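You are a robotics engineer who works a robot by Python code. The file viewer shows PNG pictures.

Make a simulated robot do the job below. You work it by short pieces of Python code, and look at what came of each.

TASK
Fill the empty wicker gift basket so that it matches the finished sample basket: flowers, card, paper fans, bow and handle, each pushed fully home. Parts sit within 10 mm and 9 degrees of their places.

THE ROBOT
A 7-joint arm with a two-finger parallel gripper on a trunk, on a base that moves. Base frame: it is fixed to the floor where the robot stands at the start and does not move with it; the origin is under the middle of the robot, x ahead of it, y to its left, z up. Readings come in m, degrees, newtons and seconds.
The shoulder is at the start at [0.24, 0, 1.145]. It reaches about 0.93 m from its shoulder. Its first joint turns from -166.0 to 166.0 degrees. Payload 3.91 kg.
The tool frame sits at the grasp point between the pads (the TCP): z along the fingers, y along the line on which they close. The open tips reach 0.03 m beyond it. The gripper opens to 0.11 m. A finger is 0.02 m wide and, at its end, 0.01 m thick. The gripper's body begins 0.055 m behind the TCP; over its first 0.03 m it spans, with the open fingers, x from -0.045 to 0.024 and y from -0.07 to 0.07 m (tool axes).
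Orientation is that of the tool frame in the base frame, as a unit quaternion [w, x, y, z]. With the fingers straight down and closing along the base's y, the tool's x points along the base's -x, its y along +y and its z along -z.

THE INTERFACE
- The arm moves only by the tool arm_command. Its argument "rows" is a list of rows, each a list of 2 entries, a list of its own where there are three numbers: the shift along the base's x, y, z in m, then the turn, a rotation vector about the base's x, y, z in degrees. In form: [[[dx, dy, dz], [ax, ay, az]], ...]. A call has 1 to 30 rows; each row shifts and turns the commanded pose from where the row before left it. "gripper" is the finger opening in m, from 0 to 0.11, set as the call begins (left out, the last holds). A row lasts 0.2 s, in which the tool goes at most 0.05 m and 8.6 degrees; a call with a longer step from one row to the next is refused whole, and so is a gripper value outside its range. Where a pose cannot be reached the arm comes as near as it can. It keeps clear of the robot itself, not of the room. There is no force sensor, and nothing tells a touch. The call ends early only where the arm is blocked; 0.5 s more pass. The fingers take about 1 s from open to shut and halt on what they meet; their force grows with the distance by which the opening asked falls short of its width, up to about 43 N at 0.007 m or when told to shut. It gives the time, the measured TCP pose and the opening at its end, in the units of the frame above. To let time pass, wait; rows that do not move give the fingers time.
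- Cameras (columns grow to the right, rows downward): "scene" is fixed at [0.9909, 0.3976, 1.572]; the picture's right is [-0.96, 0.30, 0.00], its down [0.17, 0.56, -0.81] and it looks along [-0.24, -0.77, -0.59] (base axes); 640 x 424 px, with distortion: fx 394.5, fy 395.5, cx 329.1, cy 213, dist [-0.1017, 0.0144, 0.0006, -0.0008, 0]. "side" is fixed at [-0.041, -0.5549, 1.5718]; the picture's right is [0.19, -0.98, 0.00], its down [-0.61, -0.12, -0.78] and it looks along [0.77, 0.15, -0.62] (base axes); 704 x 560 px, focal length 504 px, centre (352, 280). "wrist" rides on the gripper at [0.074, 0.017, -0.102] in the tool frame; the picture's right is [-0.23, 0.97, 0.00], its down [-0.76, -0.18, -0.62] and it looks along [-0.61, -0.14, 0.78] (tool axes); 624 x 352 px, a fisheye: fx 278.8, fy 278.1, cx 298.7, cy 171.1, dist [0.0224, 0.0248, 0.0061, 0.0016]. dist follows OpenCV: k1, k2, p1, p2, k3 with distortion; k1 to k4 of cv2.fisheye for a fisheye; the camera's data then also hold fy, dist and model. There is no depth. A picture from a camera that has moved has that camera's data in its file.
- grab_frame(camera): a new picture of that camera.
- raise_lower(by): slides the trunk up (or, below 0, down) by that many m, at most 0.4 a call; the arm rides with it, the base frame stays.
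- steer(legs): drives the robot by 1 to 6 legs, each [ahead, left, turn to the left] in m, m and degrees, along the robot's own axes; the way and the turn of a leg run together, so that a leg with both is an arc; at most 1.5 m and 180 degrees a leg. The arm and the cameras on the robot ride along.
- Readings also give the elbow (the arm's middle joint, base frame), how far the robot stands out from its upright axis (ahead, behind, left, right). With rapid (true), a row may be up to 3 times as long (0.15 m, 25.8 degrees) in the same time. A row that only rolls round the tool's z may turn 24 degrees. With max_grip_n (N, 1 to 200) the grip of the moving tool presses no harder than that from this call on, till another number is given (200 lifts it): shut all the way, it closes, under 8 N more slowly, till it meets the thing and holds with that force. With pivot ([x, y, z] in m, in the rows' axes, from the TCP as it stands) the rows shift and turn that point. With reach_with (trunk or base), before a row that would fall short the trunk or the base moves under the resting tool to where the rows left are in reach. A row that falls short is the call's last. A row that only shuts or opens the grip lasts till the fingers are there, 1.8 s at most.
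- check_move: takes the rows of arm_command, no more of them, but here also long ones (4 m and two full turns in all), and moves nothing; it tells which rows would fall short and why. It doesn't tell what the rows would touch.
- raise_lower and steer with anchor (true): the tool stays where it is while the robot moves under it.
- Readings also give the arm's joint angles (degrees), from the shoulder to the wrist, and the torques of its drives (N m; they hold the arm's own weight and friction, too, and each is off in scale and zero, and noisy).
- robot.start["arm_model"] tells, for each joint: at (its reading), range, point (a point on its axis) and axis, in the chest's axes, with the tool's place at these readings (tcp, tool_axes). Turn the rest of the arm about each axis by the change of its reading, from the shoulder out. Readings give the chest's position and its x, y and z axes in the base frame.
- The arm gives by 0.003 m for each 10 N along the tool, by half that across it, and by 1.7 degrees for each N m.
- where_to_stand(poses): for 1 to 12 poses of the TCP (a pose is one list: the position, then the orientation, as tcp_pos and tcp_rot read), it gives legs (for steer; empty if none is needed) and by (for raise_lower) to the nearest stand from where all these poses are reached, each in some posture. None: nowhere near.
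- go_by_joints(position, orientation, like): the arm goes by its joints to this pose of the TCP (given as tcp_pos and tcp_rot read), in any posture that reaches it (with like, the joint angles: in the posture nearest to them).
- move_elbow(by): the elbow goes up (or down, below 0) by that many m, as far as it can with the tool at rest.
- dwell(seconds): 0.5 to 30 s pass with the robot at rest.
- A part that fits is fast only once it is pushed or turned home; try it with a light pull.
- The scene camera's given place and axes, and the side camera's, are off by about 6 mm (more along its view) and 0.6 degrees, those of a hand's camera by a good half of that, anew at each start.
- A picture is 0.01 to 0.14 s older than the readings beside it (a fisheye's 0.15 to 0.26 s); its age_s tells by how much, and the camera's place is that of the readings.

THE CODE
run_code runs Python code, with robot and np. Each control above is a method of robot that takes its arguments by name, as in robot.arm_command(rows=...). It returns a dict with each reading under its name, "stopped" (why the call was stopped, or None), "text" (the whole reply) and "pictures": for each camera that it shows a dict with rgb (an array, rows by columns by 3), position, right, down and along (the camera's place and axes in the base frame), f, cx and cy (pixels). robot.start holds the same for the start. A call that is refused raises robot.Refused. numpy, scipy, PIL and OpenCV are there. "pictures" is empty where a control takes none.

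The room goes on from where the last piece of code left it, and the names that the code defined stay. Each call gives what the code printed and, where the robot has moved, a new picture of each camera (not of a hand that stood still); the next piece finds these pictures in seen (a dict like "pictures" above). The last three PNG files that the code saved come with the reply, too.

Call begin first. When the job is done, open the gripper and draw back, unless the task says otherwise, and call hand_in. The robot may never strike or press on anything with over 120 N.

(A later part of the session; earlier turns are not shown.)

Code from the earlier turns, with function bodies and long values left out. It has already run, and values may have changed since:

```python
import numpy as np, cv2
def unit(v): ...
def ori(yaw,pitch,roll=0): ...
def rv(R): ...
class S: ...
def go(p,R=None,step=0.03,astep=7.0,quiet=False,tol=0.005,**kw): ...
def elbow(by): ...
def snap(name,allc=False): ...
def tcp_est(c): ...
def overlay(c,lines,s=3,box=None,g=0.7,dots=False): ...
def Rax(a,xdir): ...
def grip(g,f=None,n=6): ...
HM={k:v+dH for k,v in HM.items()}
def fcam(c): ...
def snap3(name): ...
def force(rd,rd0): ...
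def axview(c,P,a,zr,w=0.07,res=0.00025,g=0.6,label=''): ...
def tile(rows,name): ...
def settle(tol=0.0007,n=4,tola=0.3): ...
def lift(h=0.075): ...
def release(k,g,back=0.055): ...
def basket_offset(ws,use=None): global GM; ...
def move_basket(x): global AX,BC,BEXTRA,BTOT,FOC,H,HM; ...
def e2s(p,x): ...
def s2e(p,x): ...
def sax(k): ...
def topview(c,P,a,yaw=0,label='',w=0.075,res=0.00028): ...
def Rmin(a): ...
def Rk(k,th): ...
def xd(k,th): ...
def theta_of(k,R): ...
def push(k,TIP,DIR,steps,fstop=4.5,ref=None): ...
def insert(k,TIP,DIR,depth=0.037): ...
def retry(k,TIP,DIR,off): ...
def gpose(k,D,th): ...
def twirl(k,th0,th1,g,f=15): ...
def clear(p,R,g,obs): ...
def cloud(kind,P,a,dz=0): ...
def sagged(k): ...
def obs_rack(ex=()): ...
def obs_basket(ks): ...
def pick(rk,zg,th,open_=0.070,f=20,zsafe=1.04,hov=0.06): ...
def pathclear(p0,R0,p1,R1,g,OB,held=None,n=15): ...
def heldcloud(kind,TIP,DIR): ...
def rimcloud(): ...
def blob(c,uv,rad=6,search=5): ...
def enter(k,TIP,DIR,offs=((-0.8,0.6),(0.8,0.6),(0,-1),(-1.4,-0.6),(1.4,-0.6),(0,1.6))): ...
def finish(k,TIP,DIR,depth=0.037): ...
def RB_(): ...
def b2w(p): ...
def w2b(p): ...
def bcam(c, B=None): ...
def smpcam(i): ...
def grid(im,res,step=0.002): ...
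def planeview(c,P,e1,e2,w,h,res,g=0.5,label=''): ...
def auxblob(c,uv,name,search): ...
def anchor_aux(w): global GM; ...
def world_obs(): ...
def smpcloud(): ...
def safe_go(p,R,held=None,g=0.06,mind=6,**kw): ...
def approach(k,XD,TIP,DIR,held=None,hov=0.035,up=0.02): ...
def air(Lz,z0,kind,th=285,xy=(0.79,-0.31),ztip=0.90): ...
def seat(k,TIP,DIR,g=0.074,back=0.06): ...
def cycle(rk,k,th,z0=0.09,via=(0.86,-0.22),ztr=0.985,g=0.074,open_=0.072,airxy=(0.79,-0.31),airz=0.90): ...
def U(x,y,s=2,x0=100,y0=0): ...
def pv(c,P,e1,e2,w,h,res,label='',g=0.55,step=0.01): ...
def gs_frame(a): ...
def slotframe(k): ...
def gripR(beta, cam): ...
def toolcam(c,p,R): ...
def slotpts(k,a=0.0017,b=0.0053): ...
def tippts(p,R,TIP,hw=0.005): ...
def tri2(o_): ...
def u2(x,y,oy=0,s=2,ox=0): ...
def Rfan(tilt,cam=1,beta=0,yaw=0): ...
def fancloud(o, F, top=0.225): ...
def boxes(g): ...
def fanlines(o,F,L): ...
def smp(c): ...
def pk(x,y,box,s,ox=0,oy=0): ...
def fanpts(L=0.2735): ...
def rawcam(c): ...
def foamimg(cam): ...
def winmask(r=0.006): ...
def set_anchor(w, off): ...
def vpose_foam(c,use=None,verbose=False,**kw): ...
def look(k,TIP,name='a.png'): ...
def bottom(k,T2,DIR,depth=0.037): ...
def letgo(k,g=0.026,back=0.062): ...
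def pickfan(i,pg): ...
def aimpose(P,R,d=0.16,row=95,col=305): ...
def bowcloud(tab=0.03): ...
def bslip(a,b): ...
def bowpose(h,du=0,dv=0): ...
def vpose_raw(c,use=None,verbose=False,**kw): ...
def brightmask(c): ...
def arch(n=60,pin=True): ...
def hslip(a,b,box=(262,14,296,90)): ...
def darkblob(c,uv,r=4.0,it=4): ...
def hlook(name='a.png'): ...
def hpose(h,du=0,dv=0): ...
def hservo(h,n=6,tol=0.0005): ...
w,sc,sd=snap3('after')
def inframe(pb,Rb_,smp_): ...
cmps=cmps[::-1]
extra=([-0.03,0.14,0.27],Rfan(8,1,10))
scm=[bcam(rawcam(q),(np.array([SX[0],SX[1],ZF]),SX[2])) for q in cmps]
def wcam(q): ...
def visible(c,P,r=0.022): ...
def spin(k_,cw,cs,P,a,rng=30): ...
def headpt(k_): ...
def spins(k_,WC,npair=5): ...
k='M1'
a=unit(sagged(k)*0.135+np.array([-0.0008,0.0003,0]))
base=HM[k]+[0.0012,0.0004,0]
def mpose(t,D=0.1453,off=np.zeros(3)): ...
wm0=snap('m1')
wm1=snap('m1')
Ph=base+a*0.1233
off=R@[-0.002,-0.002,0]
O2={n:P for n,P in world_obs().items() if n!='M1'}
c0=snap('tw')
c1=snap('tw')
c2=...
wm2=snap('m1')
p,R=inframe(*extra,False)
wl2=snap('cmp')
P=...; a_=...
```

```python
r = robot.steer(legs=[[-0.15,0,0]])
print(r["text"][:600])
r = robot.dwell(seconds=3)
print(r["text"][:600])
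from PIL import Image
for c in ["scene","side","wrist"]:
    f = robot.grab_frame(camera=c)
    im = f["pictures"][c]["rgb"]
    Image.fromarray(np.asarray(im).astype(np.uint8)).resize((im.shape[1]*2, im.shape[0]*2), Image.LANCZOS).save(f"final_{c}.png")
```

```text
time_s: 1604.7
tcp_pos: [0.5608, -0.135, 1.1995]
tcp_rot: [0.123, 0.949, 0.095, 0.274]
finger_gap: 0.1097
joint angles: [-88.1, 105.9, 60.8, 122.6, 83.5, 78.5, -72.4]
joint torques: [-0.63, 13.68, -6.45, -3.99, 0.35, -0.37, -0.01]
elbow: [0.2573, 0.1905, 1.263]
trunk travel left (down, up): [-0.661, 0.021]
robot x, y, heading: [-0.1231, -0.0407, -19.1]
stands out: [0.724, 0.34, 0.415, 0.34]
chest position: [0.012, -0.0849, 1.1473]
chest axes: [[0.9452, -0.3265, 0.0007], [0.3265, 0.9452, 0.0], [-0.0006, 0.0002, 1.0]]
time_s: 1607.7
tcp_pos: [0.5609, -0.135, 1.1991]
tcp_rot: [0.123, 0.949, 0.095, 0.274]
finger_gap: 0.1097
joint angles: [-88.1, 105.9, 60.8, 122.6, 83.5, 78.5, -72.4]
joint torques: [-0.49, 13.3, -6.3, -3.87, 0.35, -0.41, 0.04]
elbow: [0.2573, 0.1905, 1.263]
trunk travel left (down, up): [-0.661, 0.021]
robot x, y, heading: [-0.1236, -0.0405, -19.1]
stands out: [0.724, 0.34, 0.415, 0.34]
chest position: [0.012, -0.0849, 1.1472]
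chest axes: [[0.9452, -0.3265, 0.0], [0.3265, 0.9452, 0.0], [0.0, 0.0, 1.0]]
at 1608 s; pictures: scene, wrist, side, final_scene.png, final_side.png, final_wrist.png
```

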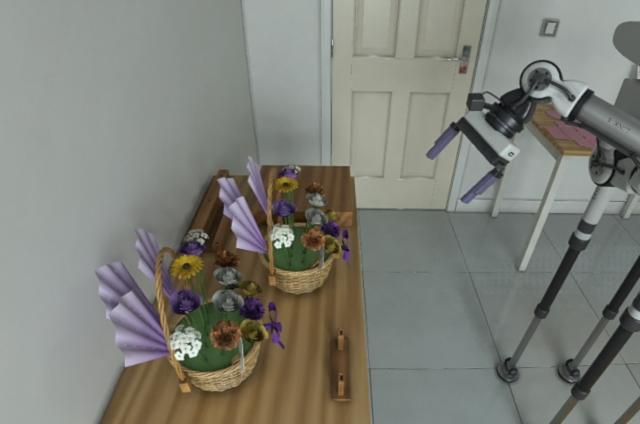

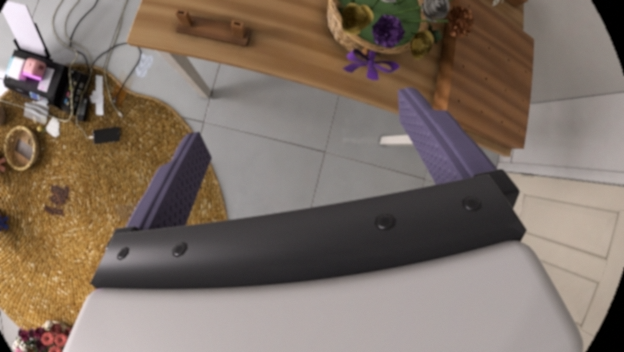

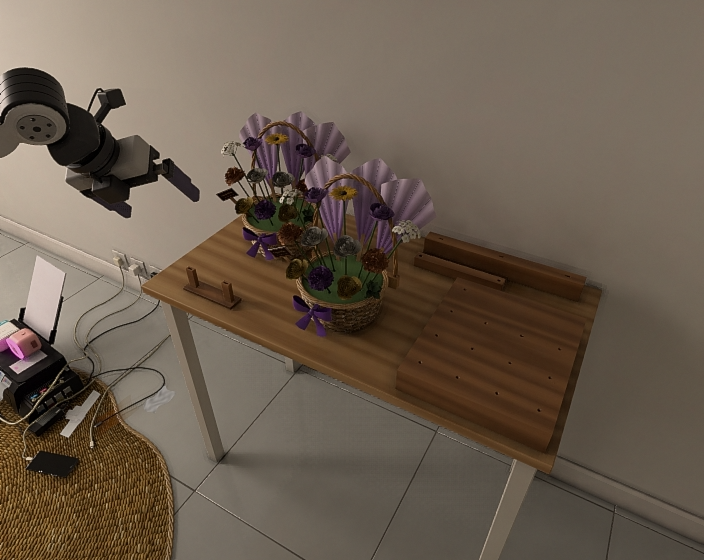

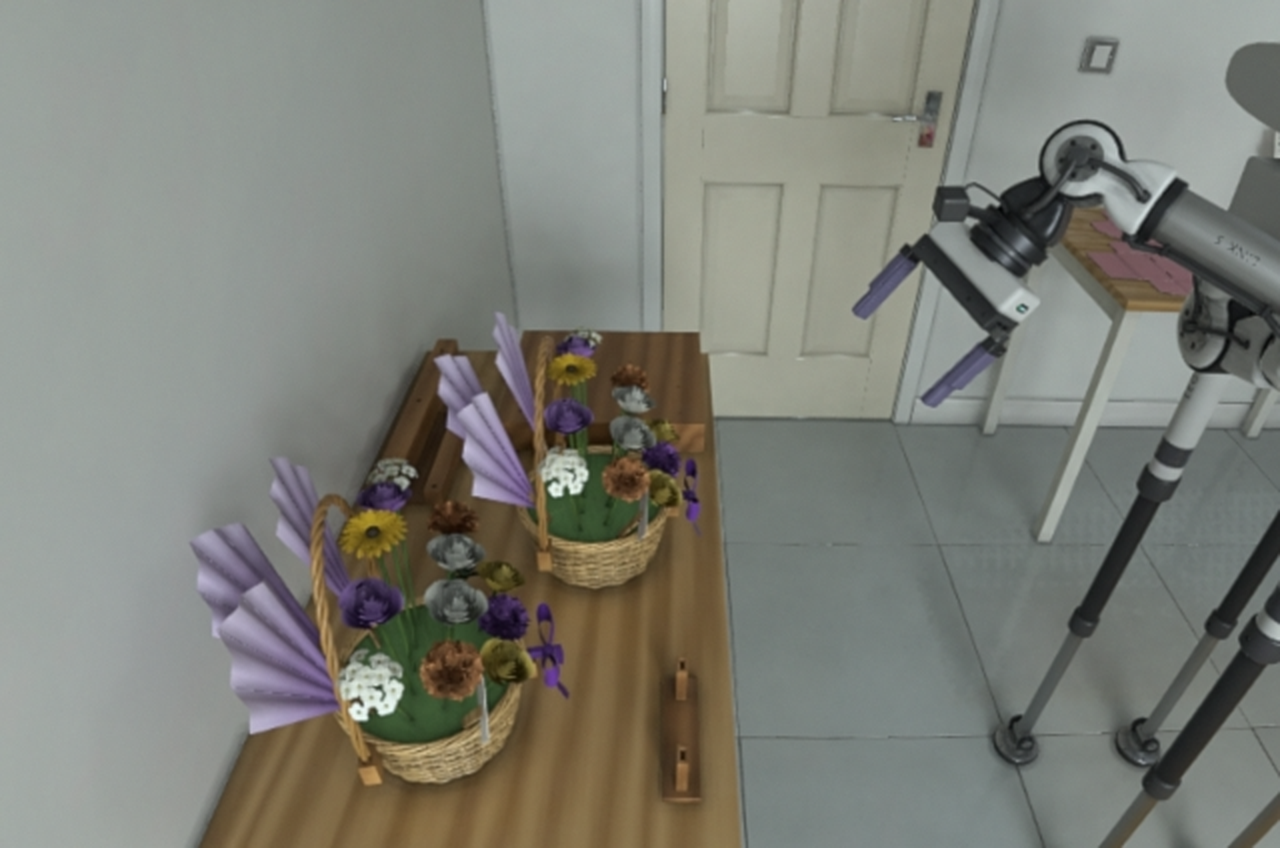

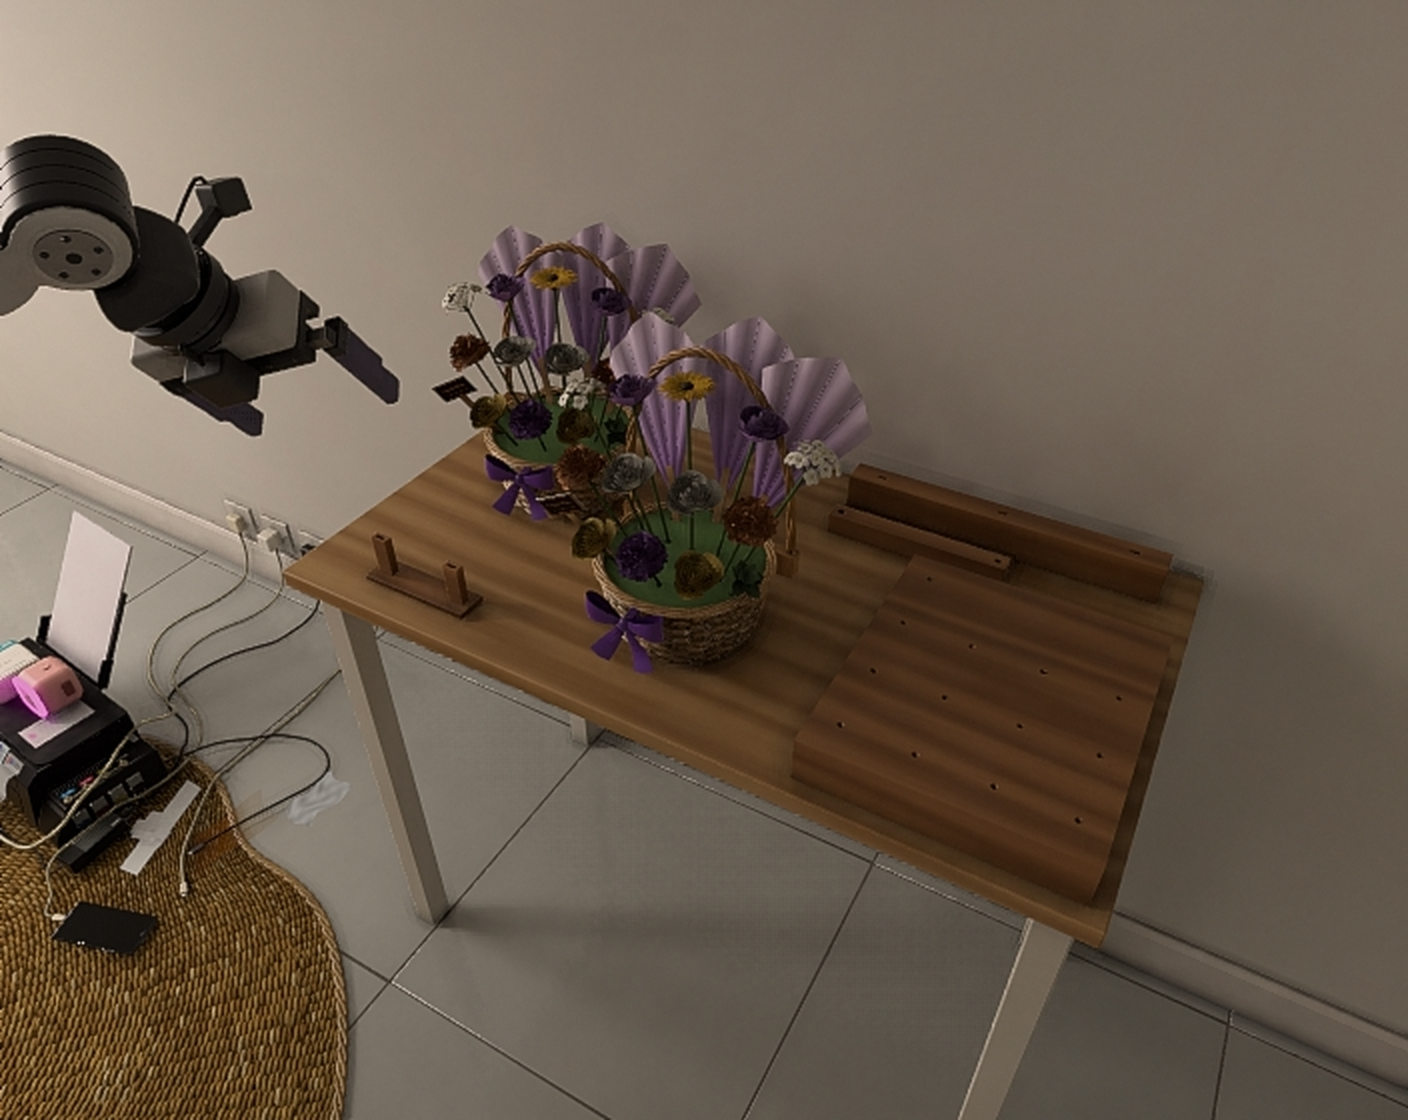

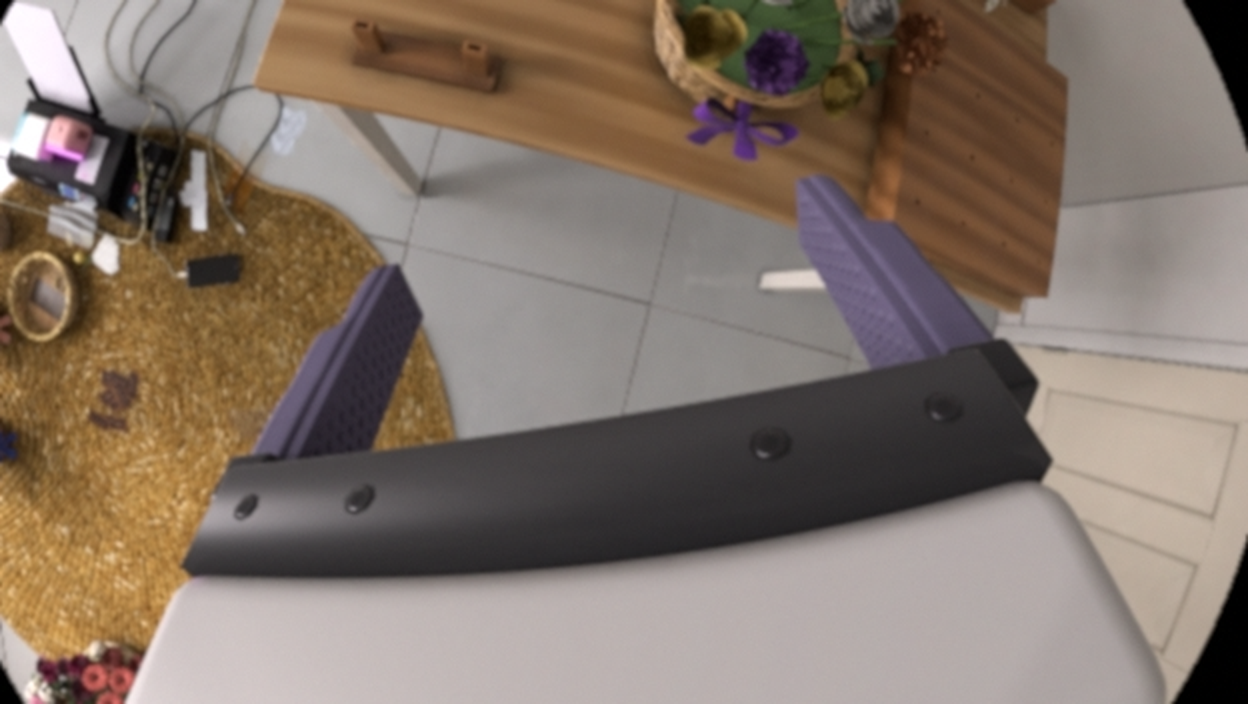

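Request:
hand_in()

```text
Handed in.
```

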